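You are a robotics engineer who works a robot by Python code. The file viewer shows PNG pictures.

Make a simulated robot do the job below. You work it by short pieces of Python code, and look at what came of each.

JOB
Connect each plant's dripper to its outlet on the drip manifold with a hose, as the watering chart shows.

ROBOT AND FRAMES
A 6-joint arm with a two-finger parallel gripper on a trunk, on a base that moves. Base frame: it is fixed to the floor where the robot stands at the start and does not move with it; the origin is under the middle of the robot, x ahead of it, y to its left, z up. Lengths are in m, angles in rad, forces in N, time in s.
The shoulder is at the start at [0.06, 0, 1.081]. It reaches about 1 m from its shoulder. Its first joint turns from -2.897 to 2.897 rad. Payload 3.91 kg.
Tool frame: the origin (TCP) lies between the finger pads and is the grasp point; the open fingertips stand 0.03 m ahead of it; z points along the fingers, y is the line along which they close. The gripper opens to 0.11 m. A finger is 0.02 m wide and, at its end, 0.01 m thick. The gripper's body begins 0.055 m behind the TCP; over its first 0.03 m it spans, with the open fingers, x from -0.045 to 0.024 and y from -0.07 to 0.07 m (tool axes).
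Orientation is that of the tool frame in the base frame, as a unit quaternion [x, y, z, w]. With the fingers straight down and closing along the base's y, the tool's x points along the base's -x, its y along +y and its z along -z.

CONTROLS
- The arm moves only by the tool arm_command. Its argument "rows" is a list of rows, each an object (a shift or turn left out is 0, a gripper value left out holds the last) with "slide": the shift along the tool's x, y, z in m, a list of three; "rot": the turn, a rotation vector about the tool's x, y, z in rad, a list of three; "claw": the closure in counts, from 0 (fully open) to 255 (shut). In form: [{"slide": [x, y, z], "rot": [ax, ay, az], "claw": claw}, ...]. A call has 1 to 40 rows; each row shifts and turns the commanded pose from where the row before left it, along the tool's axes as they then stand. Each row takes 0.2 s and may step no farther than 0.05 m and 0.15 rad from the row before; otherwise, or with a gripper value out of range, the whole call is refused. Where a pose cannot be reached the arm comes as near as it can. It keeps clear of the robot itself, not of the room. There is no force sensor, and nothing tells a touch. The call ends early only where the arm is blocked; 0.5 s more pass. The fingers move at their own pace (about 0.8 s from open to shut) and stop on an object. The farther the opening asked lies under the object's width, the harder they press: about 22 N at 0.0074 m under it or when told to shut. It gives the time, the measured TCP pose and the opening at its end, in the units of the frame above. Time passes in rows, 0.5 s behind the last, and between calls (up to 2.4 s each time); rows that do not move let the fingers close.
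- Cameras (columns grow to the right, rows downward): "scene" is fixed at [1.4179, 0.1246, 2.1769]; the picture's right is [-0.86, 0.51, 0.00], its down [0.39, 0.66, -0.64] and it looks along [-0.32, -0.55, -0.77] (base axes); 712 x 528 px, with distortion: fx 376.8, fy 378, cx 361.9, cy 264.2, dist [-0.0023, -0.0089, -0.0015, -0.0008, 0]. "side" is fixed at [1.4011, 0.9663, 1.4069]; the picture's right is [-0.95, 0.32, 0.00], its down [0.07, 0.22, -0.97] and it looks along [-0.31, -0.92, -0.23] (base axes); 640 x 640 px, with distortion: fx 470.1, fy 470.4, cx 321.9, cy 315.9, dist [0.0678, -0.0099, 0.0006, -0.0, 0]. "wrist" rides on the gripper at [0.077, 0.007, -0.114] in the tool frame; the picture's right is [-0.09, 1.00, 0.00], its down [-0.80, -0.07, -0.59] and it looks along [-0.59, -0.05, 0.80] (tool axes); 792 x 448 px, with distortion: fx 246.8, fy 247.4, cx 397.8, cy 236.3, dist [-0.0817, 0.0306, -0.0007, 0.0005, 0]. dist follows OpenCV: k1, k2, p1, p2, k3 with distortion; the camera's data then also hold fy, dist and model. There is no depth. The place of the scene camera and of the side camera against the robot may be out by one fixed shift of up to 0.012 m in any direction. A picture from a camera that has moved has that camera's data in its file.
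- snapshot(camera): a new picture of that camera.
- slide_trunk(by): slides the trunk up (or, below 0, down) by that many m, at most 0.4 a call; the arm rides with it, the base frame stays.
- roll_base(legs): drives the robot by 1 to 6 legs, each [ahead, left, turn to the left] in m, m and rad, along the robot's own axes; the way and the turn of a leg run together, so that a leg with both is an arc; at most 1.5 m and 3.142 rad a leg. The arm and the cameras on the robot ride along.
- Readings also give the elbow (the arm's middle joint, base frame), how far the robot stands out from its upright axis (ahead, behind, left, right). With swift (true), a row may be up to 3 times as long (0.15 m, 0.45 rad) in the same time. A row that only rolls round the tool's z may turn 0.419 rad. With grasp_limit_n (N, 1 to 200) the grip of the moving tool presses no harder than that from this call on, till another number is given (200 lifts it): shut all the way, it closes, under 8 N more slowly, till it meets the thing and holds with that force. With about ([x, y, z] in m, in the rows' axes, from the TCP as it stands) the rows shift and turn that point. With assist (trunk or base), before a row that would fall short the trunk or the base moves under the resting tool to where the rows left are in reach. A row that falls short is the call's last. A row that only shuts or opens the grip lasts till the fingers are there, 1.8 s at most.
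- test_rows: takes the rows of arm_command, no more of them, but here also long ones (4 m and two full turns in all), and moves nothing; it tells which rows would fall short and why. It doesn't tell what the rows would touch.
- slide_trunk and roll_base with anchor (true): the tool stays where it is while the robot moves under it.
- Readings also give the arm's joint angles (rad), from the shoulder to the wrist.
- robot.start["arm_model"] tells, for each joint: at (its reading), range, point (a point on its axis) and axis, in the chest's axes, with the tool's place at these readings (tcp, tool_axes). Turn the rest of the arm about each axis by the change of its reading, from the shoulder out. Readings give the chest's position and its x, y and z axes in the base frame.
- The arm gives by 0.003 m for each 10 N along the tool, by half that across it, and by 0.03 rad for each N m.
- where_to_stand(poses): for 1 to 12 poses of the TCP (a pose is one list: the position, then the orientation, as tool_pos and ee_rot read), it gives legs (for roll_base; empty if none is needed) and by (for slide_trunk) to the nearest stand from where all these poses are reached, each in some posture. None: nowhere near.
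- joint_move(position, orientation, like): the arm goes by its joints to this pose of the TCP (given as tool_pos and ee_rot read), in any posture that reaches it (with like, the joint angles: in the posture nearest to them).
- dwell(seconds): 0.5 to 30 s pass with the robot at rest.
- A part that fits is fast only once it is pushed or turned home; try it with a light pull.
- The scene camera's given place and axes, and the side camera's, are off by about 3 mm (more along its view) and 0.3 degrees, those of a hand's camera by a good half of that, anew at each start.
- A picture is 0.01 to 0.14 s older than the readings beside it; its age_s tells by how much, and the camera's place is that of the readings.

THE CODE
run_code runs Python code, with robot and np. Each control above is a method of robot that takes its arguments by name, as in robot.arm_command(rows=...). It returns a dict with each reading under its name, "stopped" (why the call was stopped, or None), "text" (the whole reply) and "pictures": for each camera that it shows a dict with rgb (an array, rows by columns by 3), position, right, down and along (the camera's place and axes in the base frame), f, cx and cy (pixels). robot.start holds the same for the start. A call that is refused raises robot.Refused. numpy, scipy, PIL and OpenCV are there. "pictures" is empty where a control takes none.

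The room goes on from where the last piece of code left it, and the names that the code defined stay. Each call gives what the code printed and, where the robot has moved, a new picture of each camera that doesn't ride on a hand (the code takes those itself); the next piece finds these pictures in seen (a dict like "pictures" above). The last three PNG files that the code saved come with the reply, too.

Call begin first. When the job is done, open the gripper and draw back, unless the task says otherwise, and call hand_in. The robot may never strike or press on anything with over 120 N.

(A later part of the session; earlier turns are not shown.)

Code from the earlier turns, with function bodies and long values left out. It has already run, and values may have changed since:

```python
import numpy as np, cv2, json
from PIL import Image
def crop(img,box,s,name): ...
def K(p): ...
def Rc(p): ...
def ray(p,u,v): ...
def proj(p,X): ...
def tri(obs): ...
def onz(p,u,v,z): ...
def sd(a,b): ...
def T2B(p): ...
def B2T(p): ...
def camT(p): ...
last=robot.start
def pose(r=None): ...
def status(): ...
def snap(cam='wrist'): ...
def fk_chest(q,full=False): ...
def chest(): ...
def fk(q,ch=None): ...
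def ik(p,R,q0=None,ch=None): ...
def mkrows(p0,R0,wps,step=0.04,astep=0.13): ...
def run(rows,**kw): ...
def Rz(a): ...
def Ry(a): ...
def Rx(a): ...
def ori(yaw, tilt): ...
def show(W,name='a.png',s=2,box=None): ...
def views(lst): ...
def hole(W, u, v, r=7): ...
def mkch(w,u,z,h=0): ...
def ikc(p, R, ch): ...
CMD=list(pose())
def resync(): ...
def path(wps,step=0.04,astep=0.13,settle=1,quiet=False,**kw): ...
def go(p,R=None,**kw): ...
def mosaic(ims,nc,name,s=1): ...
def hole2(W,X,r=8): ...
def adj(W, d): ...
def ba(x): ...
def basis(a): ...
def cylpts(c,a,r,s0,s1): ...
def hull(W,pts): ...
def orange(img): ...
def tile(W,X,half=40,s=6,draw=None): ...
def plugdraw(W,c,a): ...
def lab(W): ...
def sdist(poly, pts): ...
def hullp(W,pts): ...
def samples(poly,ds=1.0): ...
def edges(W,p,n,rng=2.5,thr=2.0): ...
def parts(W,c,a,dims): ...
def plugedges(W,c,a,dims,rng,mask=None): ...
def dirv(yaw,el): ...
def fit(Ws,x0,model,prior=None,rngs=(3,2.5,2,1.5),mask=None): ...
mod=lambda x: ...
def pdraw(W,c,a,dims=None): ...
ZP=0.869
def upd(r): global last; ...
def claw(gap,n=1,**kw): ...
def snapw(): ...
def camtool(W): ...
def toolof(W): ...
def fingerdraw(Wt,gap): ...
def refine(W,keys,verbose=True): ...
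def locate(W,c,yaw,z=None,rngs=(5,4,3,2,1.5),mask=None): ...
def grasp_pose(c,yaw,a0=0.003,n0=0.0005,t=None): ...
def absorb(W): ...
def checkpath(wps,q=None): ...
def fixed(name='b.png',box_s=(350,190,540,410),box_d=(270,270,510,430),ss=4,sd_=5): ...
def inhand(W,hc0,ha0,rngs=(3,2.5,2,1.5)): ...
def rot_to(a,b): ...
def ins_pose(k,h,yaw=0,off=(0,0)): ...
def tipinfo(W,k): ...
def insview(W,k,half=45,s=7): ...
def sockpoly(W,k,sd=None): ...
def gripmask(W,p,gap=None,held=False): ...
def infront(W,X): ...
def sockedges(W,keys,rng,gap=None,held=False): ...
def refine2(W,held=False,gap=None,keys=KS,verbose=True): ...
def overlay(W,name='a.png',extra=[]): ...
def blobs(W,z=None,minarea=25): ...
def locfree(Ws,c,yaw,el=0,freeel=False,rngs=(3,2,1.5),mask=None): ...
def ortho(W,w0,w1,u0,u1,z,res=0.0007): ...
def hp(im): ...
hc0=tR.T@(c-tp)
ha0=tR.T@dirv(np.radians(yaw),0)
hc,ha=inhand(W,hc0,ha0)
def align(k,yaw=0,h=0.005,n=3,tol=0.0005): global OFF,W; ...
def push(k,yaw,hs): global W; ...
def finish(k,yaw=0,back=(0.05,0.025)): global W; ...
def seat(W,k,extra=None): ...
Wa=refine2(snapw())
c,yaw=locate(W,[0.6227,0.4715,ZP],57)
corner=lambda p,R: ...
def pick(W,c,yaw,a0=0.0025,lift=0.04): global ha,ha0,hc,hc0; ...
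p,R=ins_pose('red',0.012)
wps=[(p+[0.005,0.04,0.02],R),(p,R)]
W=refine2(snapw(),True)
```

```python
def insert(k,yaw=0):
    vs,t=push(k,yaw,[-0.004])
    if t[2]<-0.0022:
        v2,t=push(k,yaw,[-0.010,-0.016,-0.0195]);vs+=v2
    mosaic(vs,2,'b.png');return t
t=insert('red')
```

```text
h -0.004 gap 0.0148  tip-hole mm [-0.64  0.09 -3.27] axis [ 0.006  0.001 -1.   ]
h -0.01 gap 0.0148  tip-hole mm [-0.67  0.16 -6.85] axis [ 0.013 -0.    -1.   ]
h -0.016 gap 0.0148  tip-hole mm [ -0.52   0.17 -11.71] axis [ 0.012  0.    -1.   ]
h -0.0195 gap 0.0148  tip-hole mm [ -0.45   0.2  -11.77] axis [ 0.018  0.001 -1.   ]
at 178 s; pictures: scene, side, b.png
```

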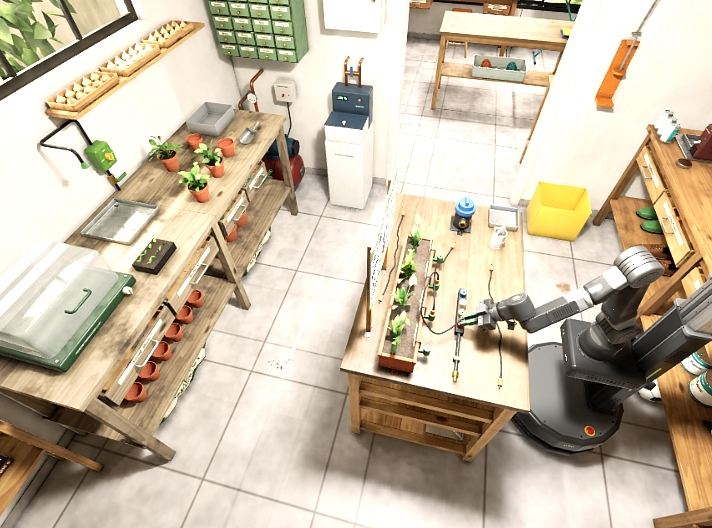

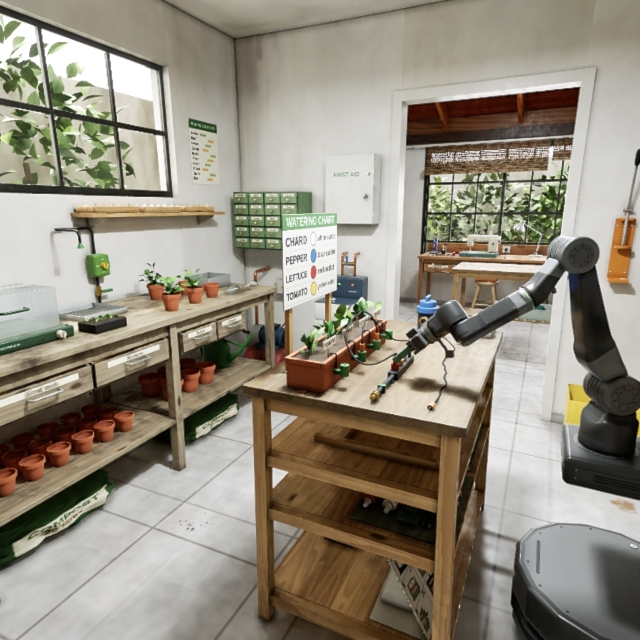

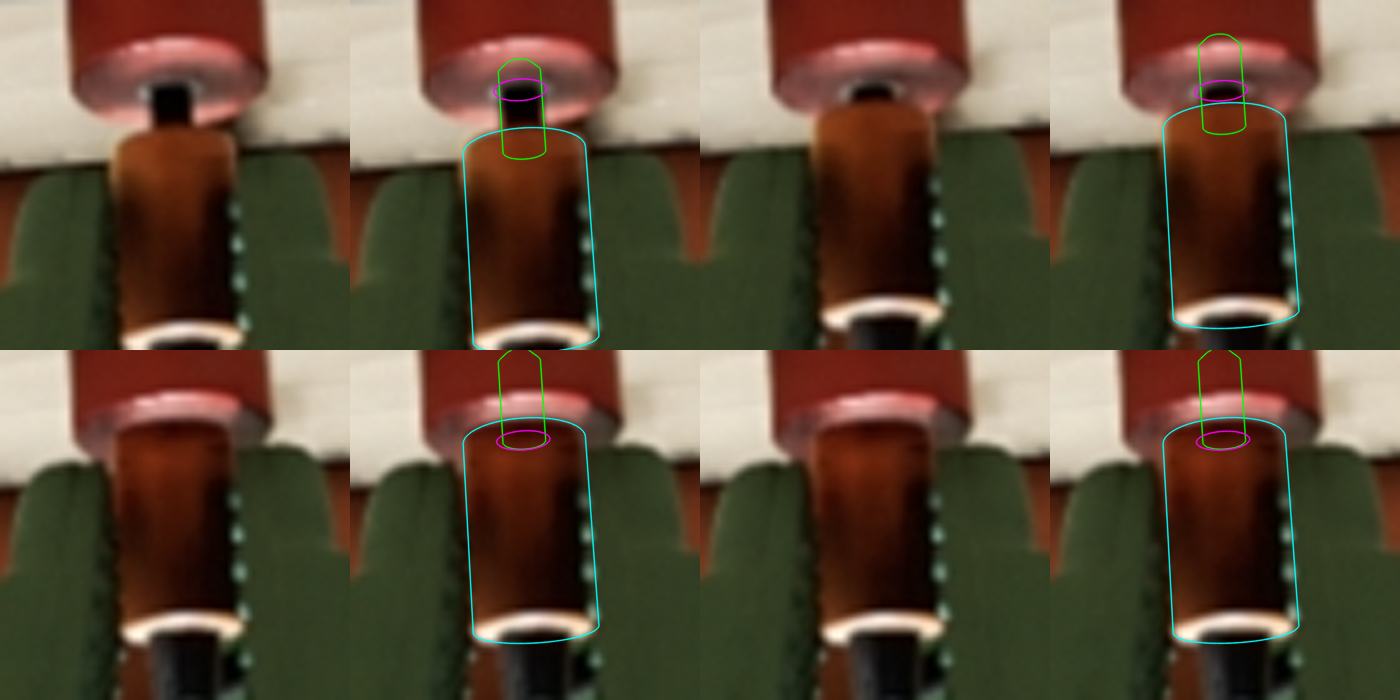

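```python
finish('red')
p,R=grasp_pose([0.582,0.455,ZP],90)
wps=[([0.62,0.30,1.04],ori(-10,25)),([0.58,0.40,1.03],ori(-60,-10)),(p+[0,0,0.06],R)]
checkpath(wps+[(p,R)])
path(wps,settle=2)
W=snapw();show(W,'c.png');S,D=fixed()
print(blobs(W))
```

```text
h -0.009 gap 0.0148  tip-hole mm [ -0.61   0.24 -11.65] axis [-0.002 -0.002 -1.   ]
  claw 185 gap 0.0308
  err [-1.   0.4 -1.8] [-5.2  1.5 -0.8] q [-0.49, 0.379, 0.0, 1.705, -0.817, 0.476, 1.119] gap 0.0308
  refine2 {'blue': 78, 'wh': 77, 'yel': 71, 'red': 63, 'cha': 64, 'let': 52, 'pep': 27, 'tom': 66} [-0.4  0.6  0.  -1.   0.1 -0.8] med 0.23
  chk [0.62 0.3  1.04] [-0.62  0.35  0.    1.33 -0.33  1.17  0.88] err 0.0 j6 0.56 1.17
  chk [0.58 0.4  1.03] [-0.64  0.53  0.    0.98  0.17  1.62  1.69] err 0.0 j6 1.25 1.62
  chk [0.582 0.437 0.951] [-0.49  0.5   0.    1.31  0.8   1.06  1.75] err 0.0 j6 1.06 1.55
  chk [0.582 0.437 0.891] [-0.48  0.57  0.    1.37  0.86  0.97  1.63] err 0.0 j6 0.97 1.05
  err [ 0.9  2.2 -0.6] [-1.3  6.  -4.7] q [-0.494, 0.496, 0.0, 1.311, 0.798, 1.056, 1.763] gap 0.0308
[(array([0.6326, 0.6864, 0.869 ]), np.int32(1146)), (array([0.8683, 0.6462, 0.869 ]), np.int32(149)), (array([0.166 , 0.6451, 0.869 ]), np.int32(87)), (array([0.8881, 0.505 , 0.869 ]), np.int32(95)), (array([0.9011, 0.4653, 0.869 ]), np.int32(1033)), (array([0.748 , 0.4723, 0.869 ]), np.int32(783)), (array([0.5825, 0.4498, 0.869 ]), np.int32(607)), (array([0.8536, 0.4317, 0.869 ]), np.int32(148)), (array([0.4945, 0.4322, 0.869 ]), np.int32(273)), (array([0.3005, 0.3239, 0.869 ]), np.int32(188)), (array([0.8428, 0.2768, 0.869 ]), np.int32(58))]
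at 188 s; pictures: scene, side, a.png, c.png, b.png
```

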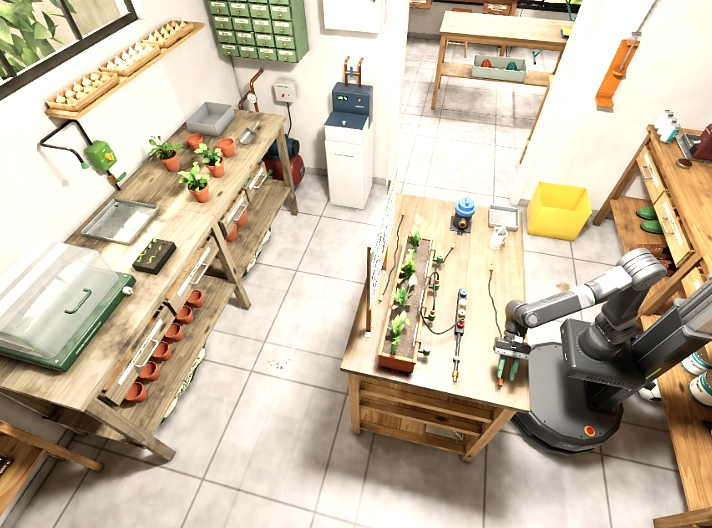

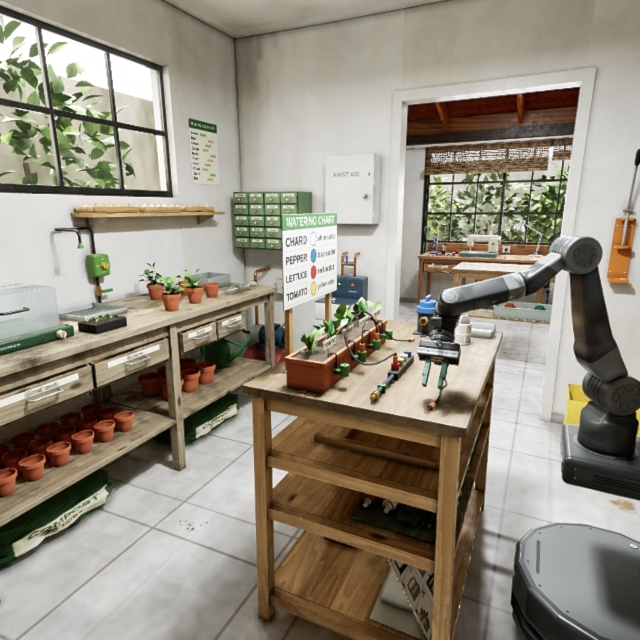

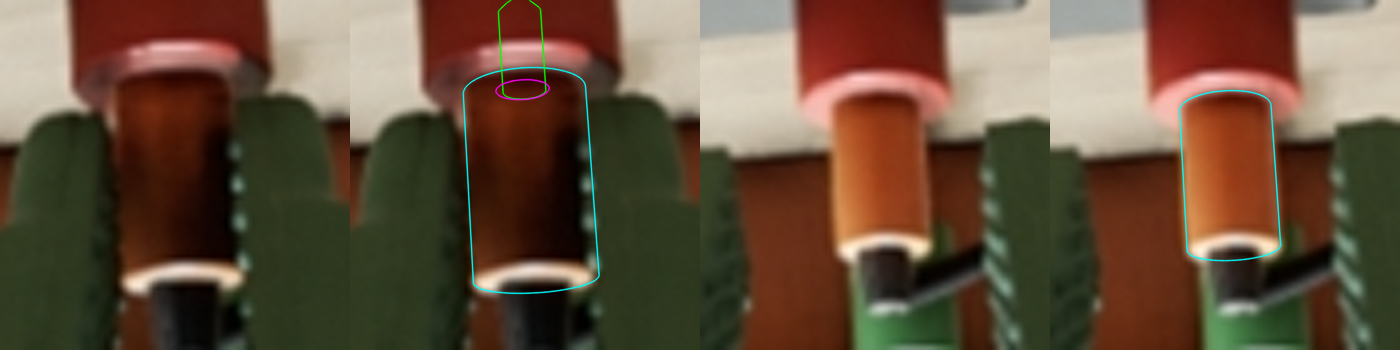

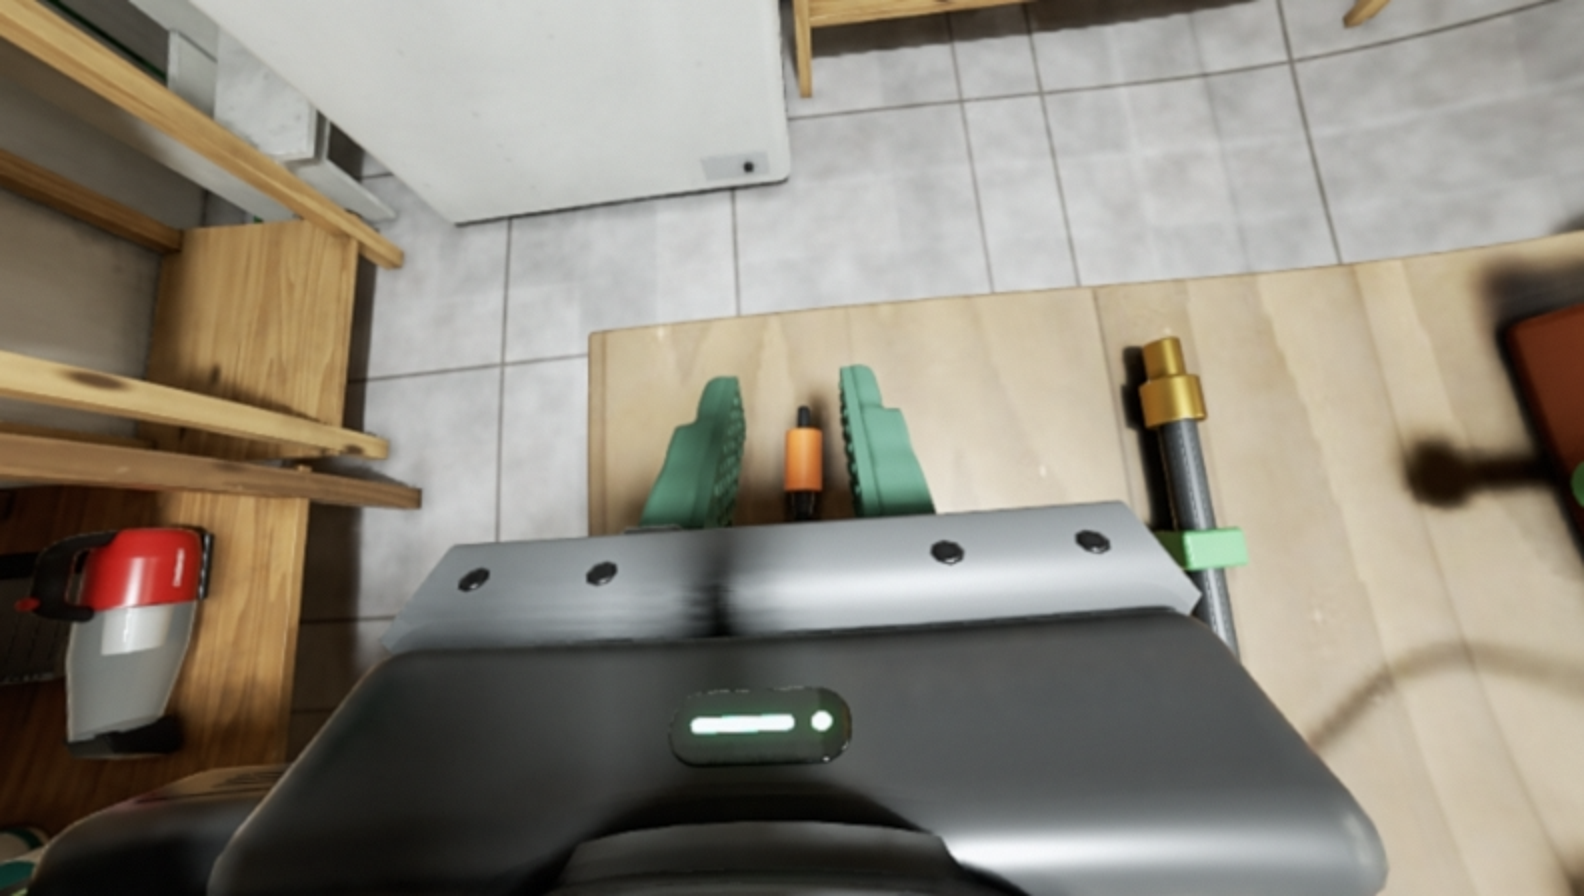

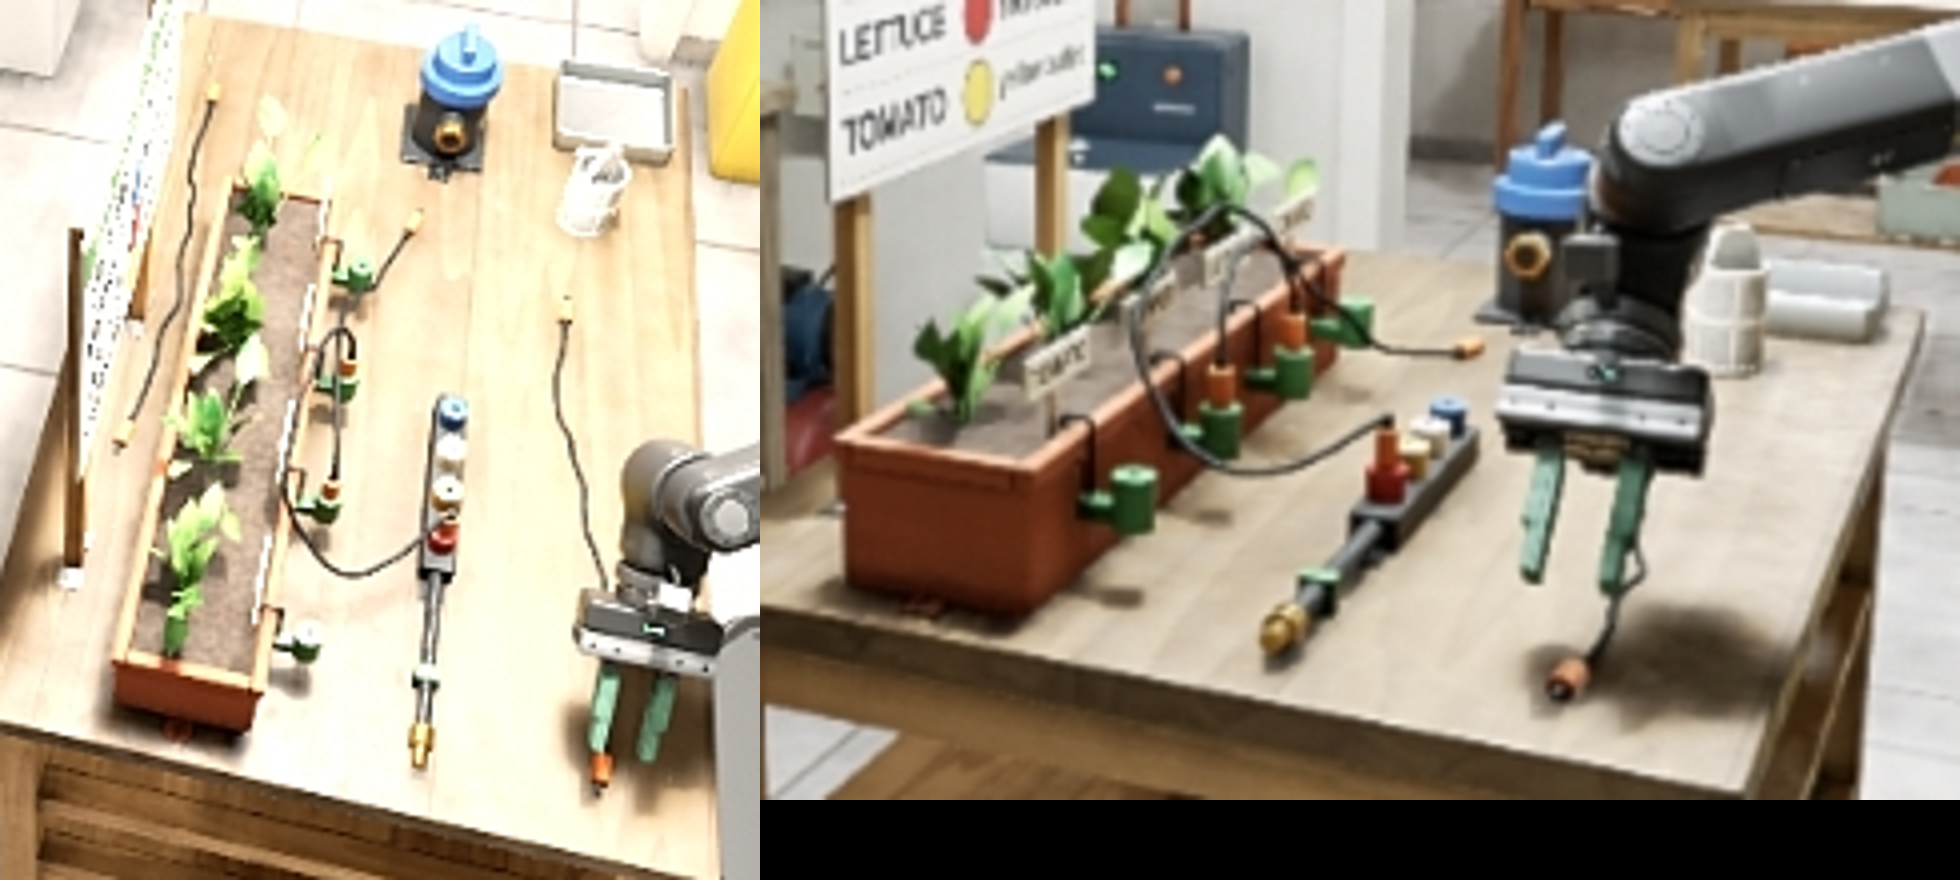

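```python
W=pick(W,[0.5825,0.4498,ZP],87)
assert last['finger_gap']>0.012
wps=[([0.59,0.42,0.99],ori(-90,-25)),([0.64,0.40,1.04],ori(-70,10)),([0.72,0.40,1.05],ori(-35,35)),([0.79,0.41,1.02],ori(0,45))]
checkpath(wps)
path(wps,step=0.02,astep=0.1,settle=3)
W=refine2(snapw(),True);_=inhand(W,hc0,ha0);show(W,'c.png');S,D=fixed()
```

```text
plug [0.5827 0.4487 0.869 ] yaw 86.0 rms 0.19
  err [-0.6 -0.4 -2.1] [1.  6.7 5. ] q [-0.487, 0.531, 0.0, 1.401, 0.85, 0.935, 1.695] gap 0.0308
  plug [0.5823 0.4484 0.869 ] yaw 85.9 rms 0.2
  err [ 0.5 -0.2  1.3] [ 2.4 -1.7 -3.7] q [-0.483, 0.548, 0.0, 1.421, 0.873, 0.904, 1.658] gap 0.0308
  corner 0.8608 0.8606
  plug [0.5818 0.4469 0.869 ] yaw 85.6 rms 0.31
  free [0.5816 0.4482 0.8656] yaw 85.6 el -0.0 rms 0.18
  in hand [-0.0005 -0.001   0.0268] [0.7053 0.0017 0.7088]
  claw 255 gap 0.0144
  err [ 1.  -0.1  0.7] [ 1.5  0.8 -2.7] q [-0.489, 0.496, 0.0, 1.377, 0.819, 0.962, 1.752] gap 0.0143
  inhand [ 0.1 -0.  27.3] shift [ 0.76 -0.02] rms 0.23
  chk [0.59 0.42 0.99] [-0.58  0.49  0.    1.15  0.38  1.27  2.08] err 0.0 j6 0.99 1.27
  chk [0.64 0.4  1.04] [-0.7   0.69  0.    0.76 -0.17  1.75  1.89] err 0.0 j6 1.34 1.75
  chk [0.72 0.4  1.05] [-0.73  0.74  0.    0.81 -0.6   1.45  1.36] err 0.0 j6 1.45 1.74
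  chk [0.79 0.41 1.02] [-0.63  0.72  0.    1.   -0.59  0.84  0.9 ] err 0.0 j6 0.84 1.38
  err [-0.6 -1.7  1.2] [ 5.7 -1.4 -4.7] q [-0.63, 0.707, 0.0, 1.007, -0.597, 0.84, 0.909] gap 0.0143
  refine2 {'red': 30, 'let': 90, 'pep': 80, 'tom': 98} [0.9 0.1 0.8 1.  3.  0.9] med 0.24
  inhand [ 0.3 -0.1 27.6] shift [ 1.05 -0.13] rms 0.54
at 203 s; pictures: scene, side, a.png, c.png, b.png
```

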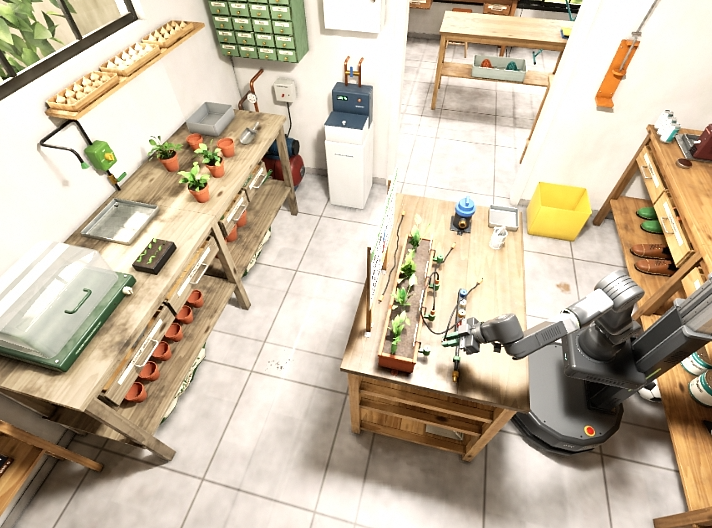

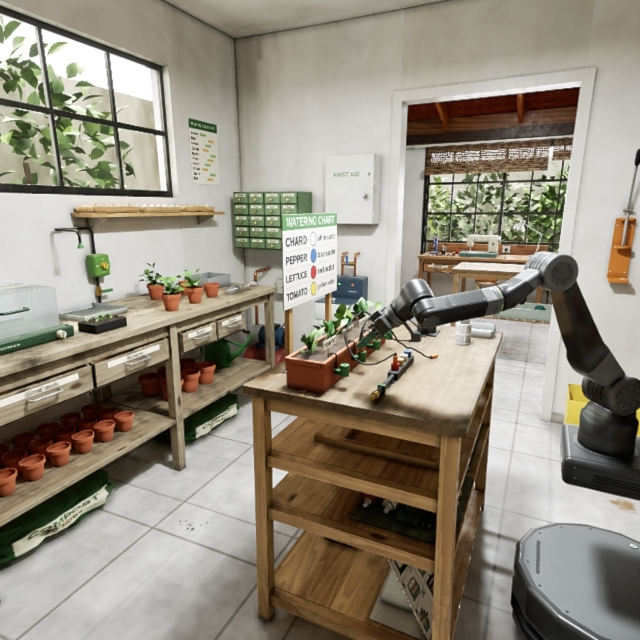

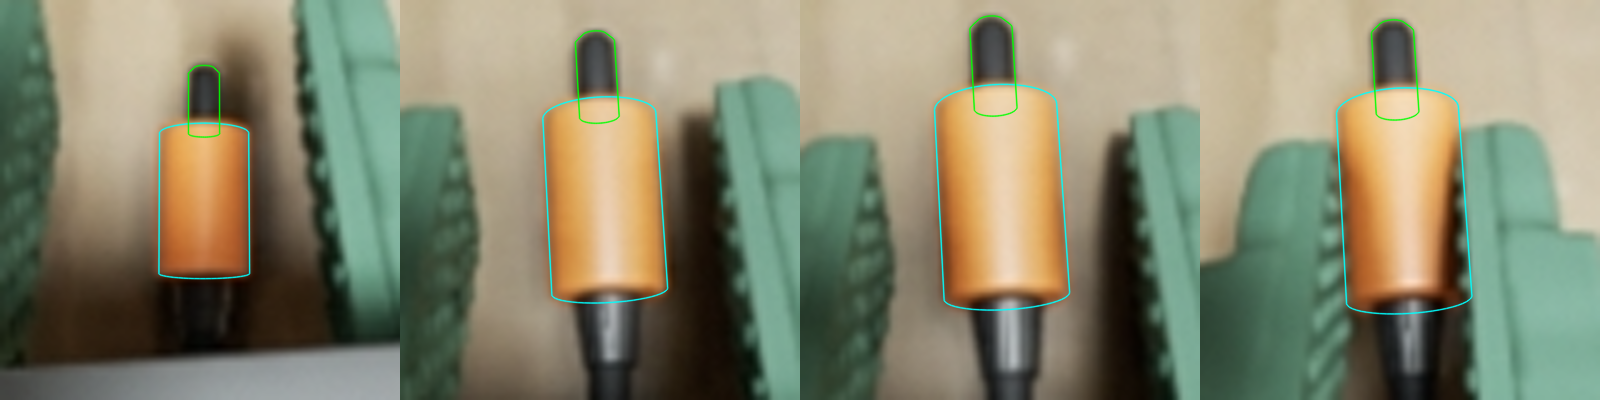

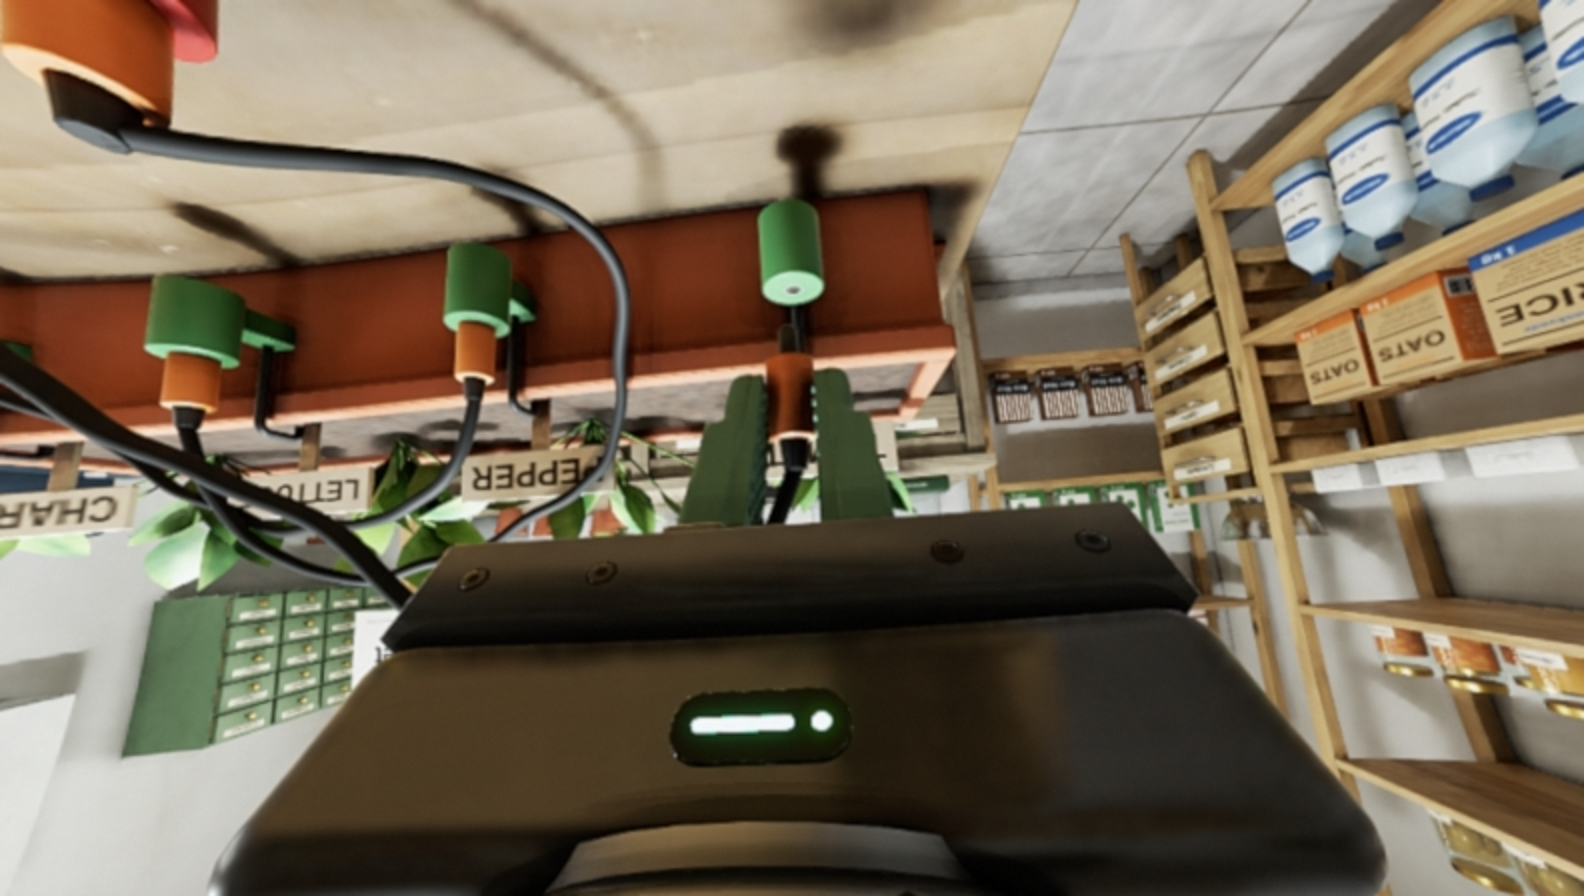

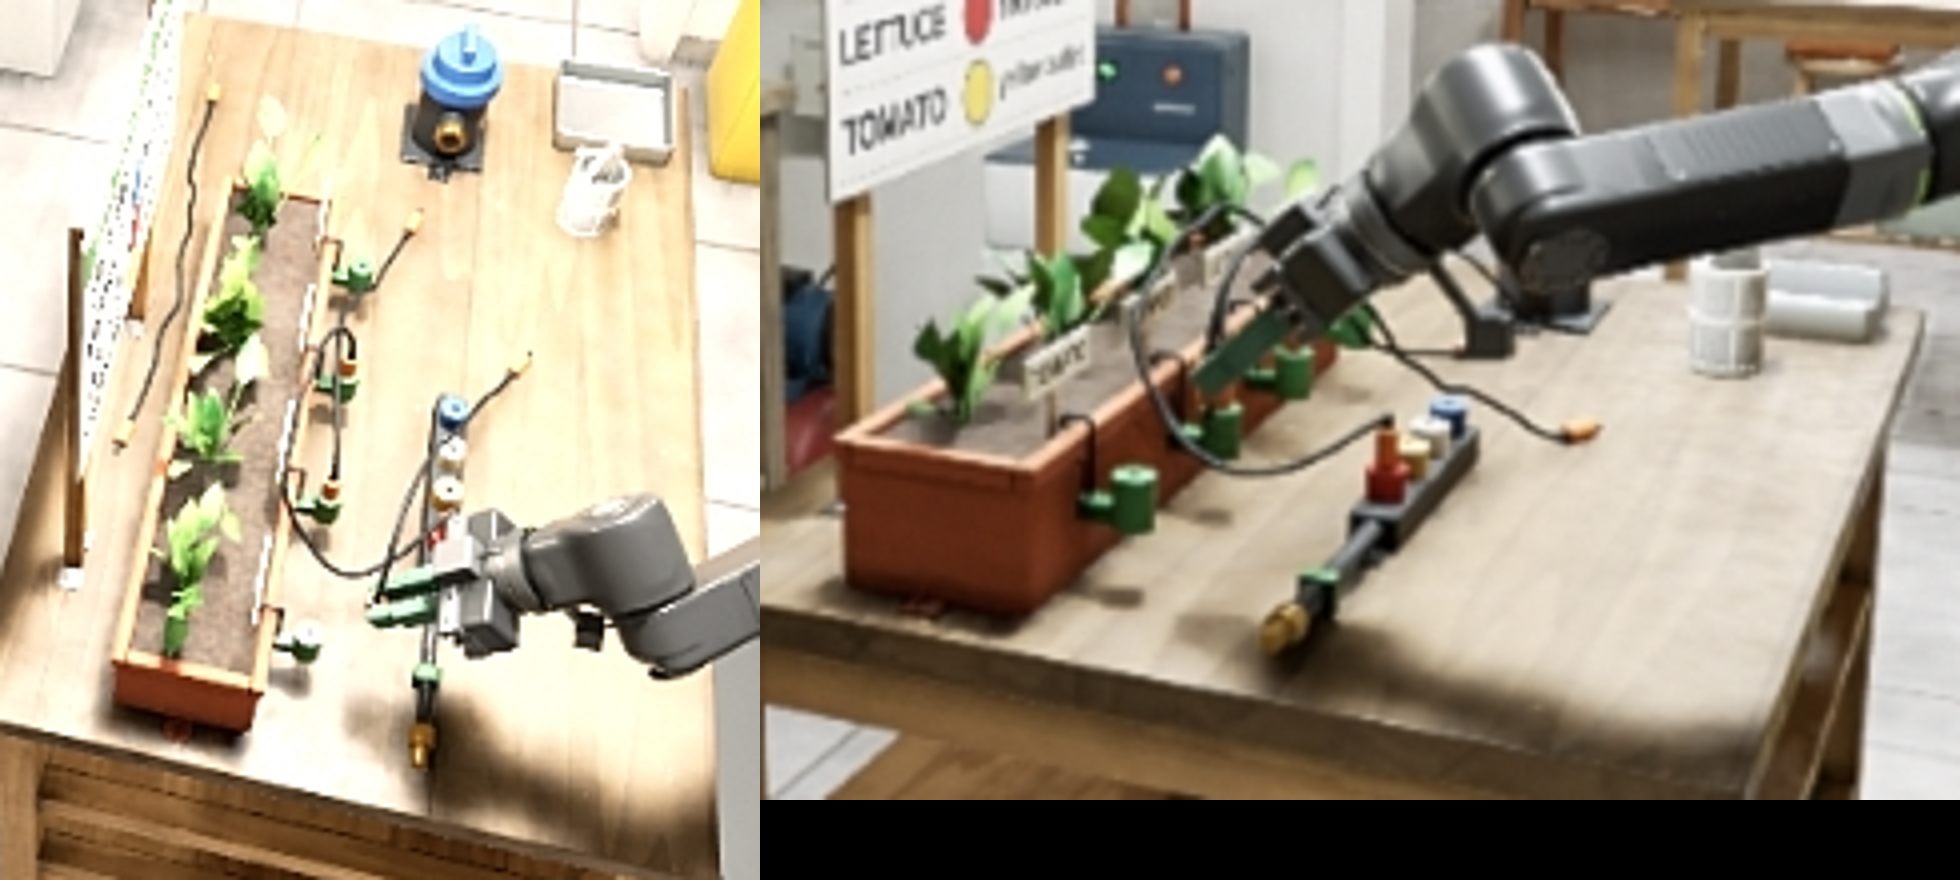

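```python
absorb(W)
p,R=ins_pose('tom',0.012)
path([(p+[-0.02,0,0.01],R),(p,R)],step=0.015,settle=3)
W=refine2(snapw(),True);tipinfo(W,'tom');absorb(W);_=inhand(W,hc0,ha0)
t=align('tom',n=2,tol=0.0008)
Image.fromarray(insview(W,'tom')).save('a.png')
if np.linalg.norm(t[:2])<0.0011: t=insert('tom')
```

```text
err [ 0.8 -0.2 -0.9] [-4.3 -7.  -0. ] q [-0.59, 0.833, 0.0, 0.866, -0.564, 0.831, 0.841] gap 0.0142
  refine2 {'pep': 108, 'tom': 130} [-0.1  0.1  2.3 -1.   1.8  0.6] med 0.22
  tip-hole mm [ 1.8   0.54 11.2 ] axis [ 0.007 -0.002 -1.   ]
  inhand [ 0.4  0.3 27.7] shift [1.25 0.35] rms 0.52
  refine2 {'pep': 108, 'tom': 120} [-0.1 -0.1  0.8 -0.3  0.3 -0.2] med 0.22
  tip-hole mm [-0.49 -0.69  5.58] axis [-0.004 -0.004 -1.   ]
  refine2 {'pep': 108, 'tom': 121} [-0.1 -0.2  0.7 -0.1  0.5 -0.3] med 0.22
  tip-hole mm [0.54 0.3  5.37] axis [-0.004 -0.005 -1.   ]
h -0.004 gap 0.0143  tip-hole mm [ 0.5  -0.06 -2.68] axis [-0.002 -0.004 -1.   ]
h -0.01 gap 0.0143  tip-hole mm [ 0.26 -0.06 -6.16] axis [ 0.003 -0.003 -1.   ]
h -0.016 gap 0.0143  tip-hole mm [  0.27  -0.12 -10.42] axis [ 0.005 -0.005 -1.   ]
h -0.0195 gap 0.0143  tip-hole mm [  0.7   -0.14 -11.96] axis [ 0.013 -0.003 -1.   ]
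at 220 s; pictures: scene, side, a.png, b.png
```

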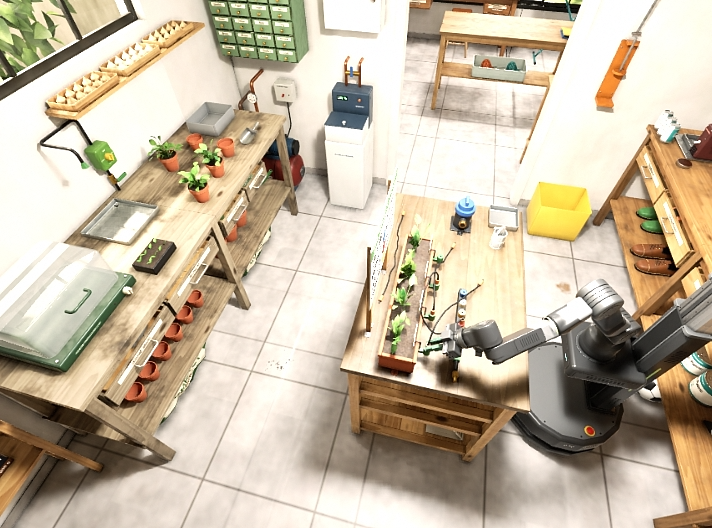

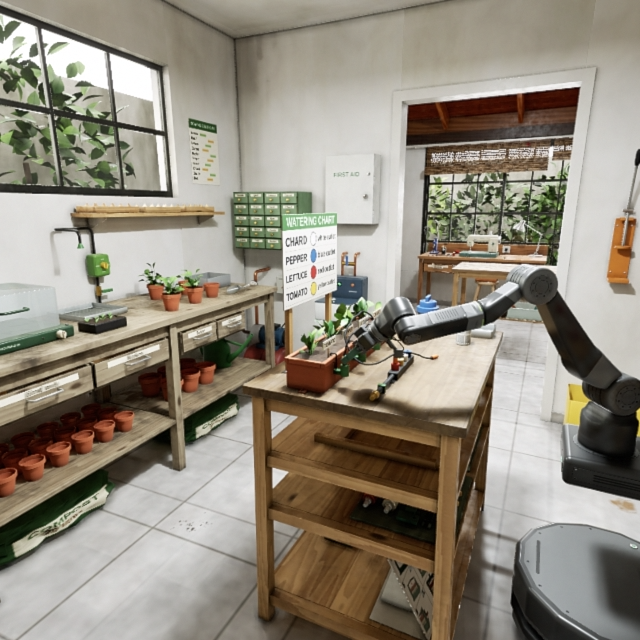

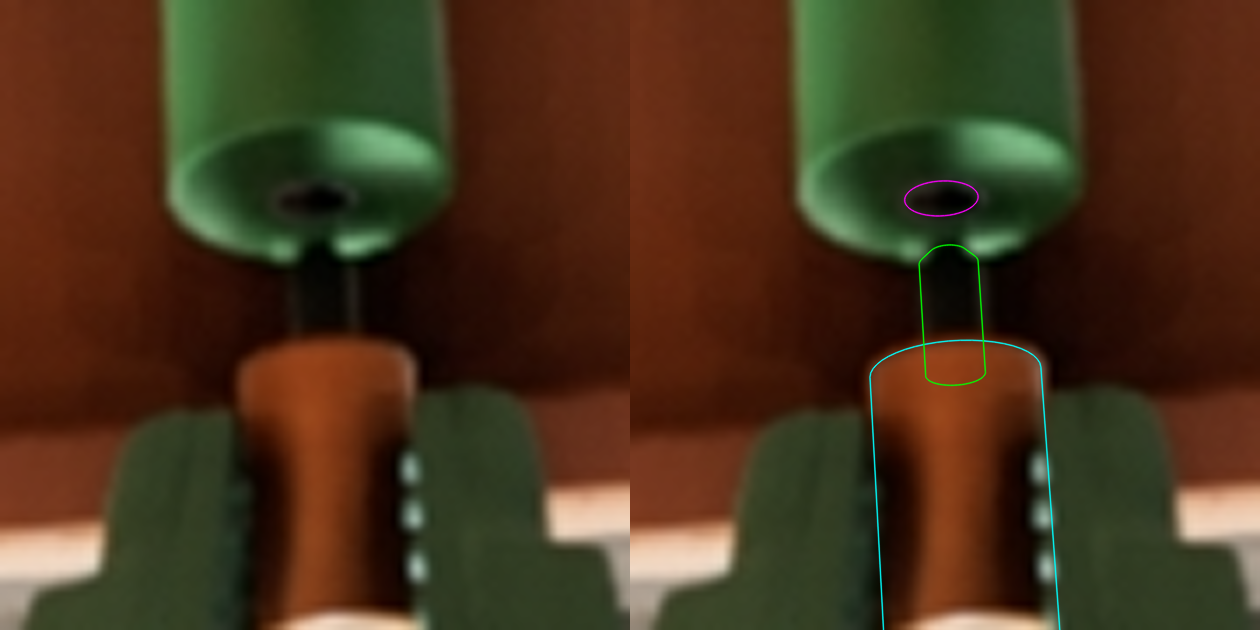

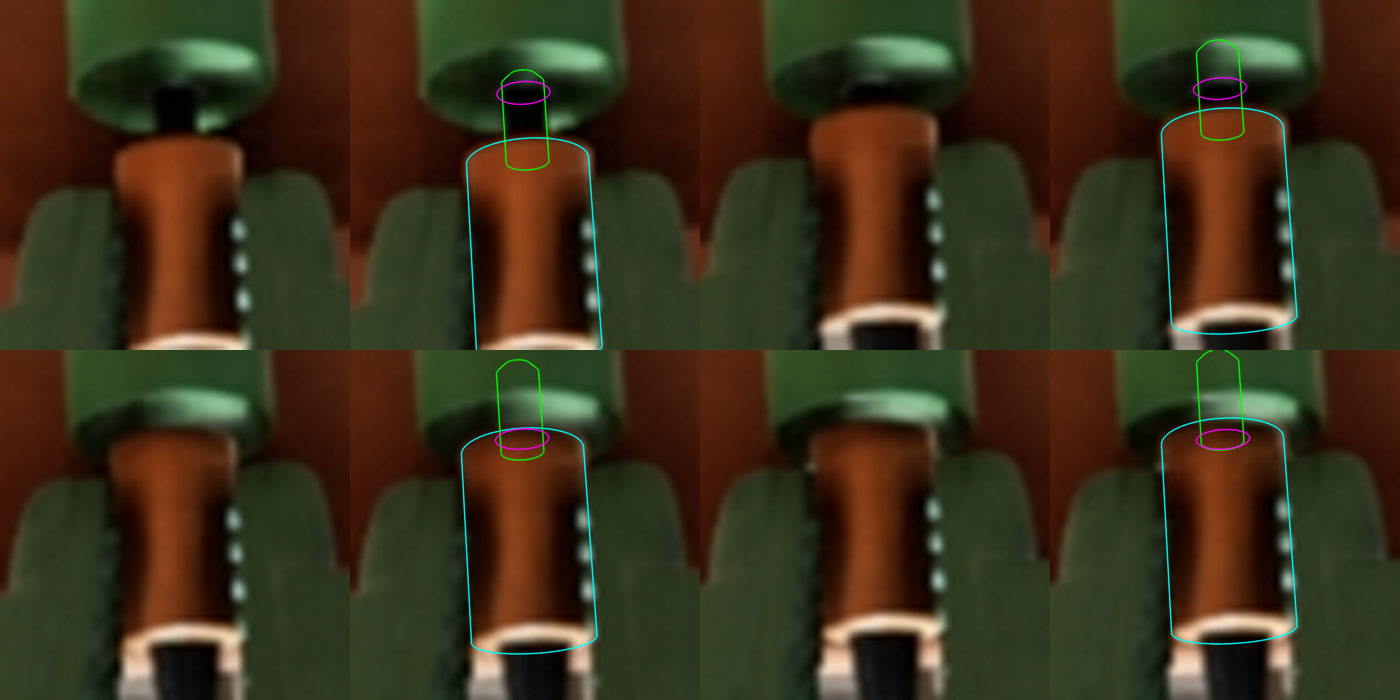

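```python
push('tom',0,[-0.021])
finish('tom')
wps=[([0.68,0.38,1.08],ori(0,35)),([0.62,0.15,1.08],ori(20,0)),([0.66,0.0,1.04],ori(60,-20))]
checkpath(wps)
path(wps,settle=2)
Wa=refine2(snapw());show(Wa,'c.png');S,D=fixed()
print(blobs(Wa))
```

```text
h -0.021 gap 0.0143  tip-hole mm [  0.7   -0.14 -11.99] axis [ 0.014 -0.004 -1.   ]
h -0.009 gap 0.0143  tip-hole mm [  0.4   -0.1  -11.56] axis [-0.012 -0.005 -1.   ]
  claw 185 gap 0.0303
  err [-1.9 -1.4  0.6] [-4.2  4.6 -0.4] q [-0.634, 0.721, 0.0, 1.063, -0.627, 0.791, 0.951] gap 0.0303
  refine2 {'red': 77, 'let': 84, 'pep': 80, 'tom': 82} [ 0.1 -0.3 -0.5  2.3  2.6  1.8] med 0.23
  chk [0.68 0.38 1.08] [-0.69  0.47  0.    1.11 -0.42  1.1   0.79] err 0.0 j6 0.82 1.1
  chk [0.62 0.15 1.08] [-0.23  0.41  0.    1.02  0.    1.71 -0.12] err 0.0 j6 1.15 1.71
  chk [0.66 0.   1.04] [-0.04  0.6   0.    0.94 -0.3   1.78 -1.05] err 0.0 j6 1.74 1.8
  err [-0.2 -2.1  4. ] [ 0.7  4.4 -2.7] q [-0.037, 0.6, 0.0, 0.937, -0.302, 1.787, -1.049] gap 0.0303
  refine2 {'cha': 35} [-0.4 -0.3 -0.3  0.5 -1.1  0.4] med 0.25
[(array([ 0.8067, -0.3242,  0.869 ]), np.int32(1287)), (array([ 0.795 , -0.1746,  0.869 ]), np.int32(155)), (array([0.4235, 0.0839, 0.869 ]), np.int32(44)), (array([ 1.0482, -0.3072,  0.869 ]), np.int32(131)), (array([ 0.6137, -0.0017,  0.869 ]), np.int32(28)), (array([ 0.6556, -0.0245,  0.869 ]), np.int32(42)), (array([0.5012, 0.1024, 0.869 ]), np.int32(206)), (array([0.6047, 0.0762, 0.869 ]), np.int32(556)), (array([0.6669, 0.0156, 0.869 ]), np.int32(282)), (array([ 0.989 , -0.2028,  0.869 ]), np.int32(290)), (array([0.5129, 0.1373, 0.869 ]), np.int32(322)), (array([0.5852, 0.1354, 0.869 ]), np.int32(59)), (array([ 1.125 , -0.1212,  0.869 ]), np.int32(1061)), (array([ 1.2324, -0.1787,  0.869 ]), np.int32(818)), (array([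 1.0521, -0.0473,  0.869 ]), np.int32(170)), (array([ 1.2025, -0.1287,  0.869 ]), np.int32(356)), (array([ 1.2618, -0.1518,  0.869 ]), np.int32(40)), (array([ 1.1605, -0.0157,  0.869 ]), np.int32(147)), (array([1.2231, 0.0102, 0.869 ]), np.int32(137)), (array([1.3811, 0.0447, 0.869 ]), np.int32(404))]
at 231 s; pictures: scene, side, a.png, c.png, b.png
```

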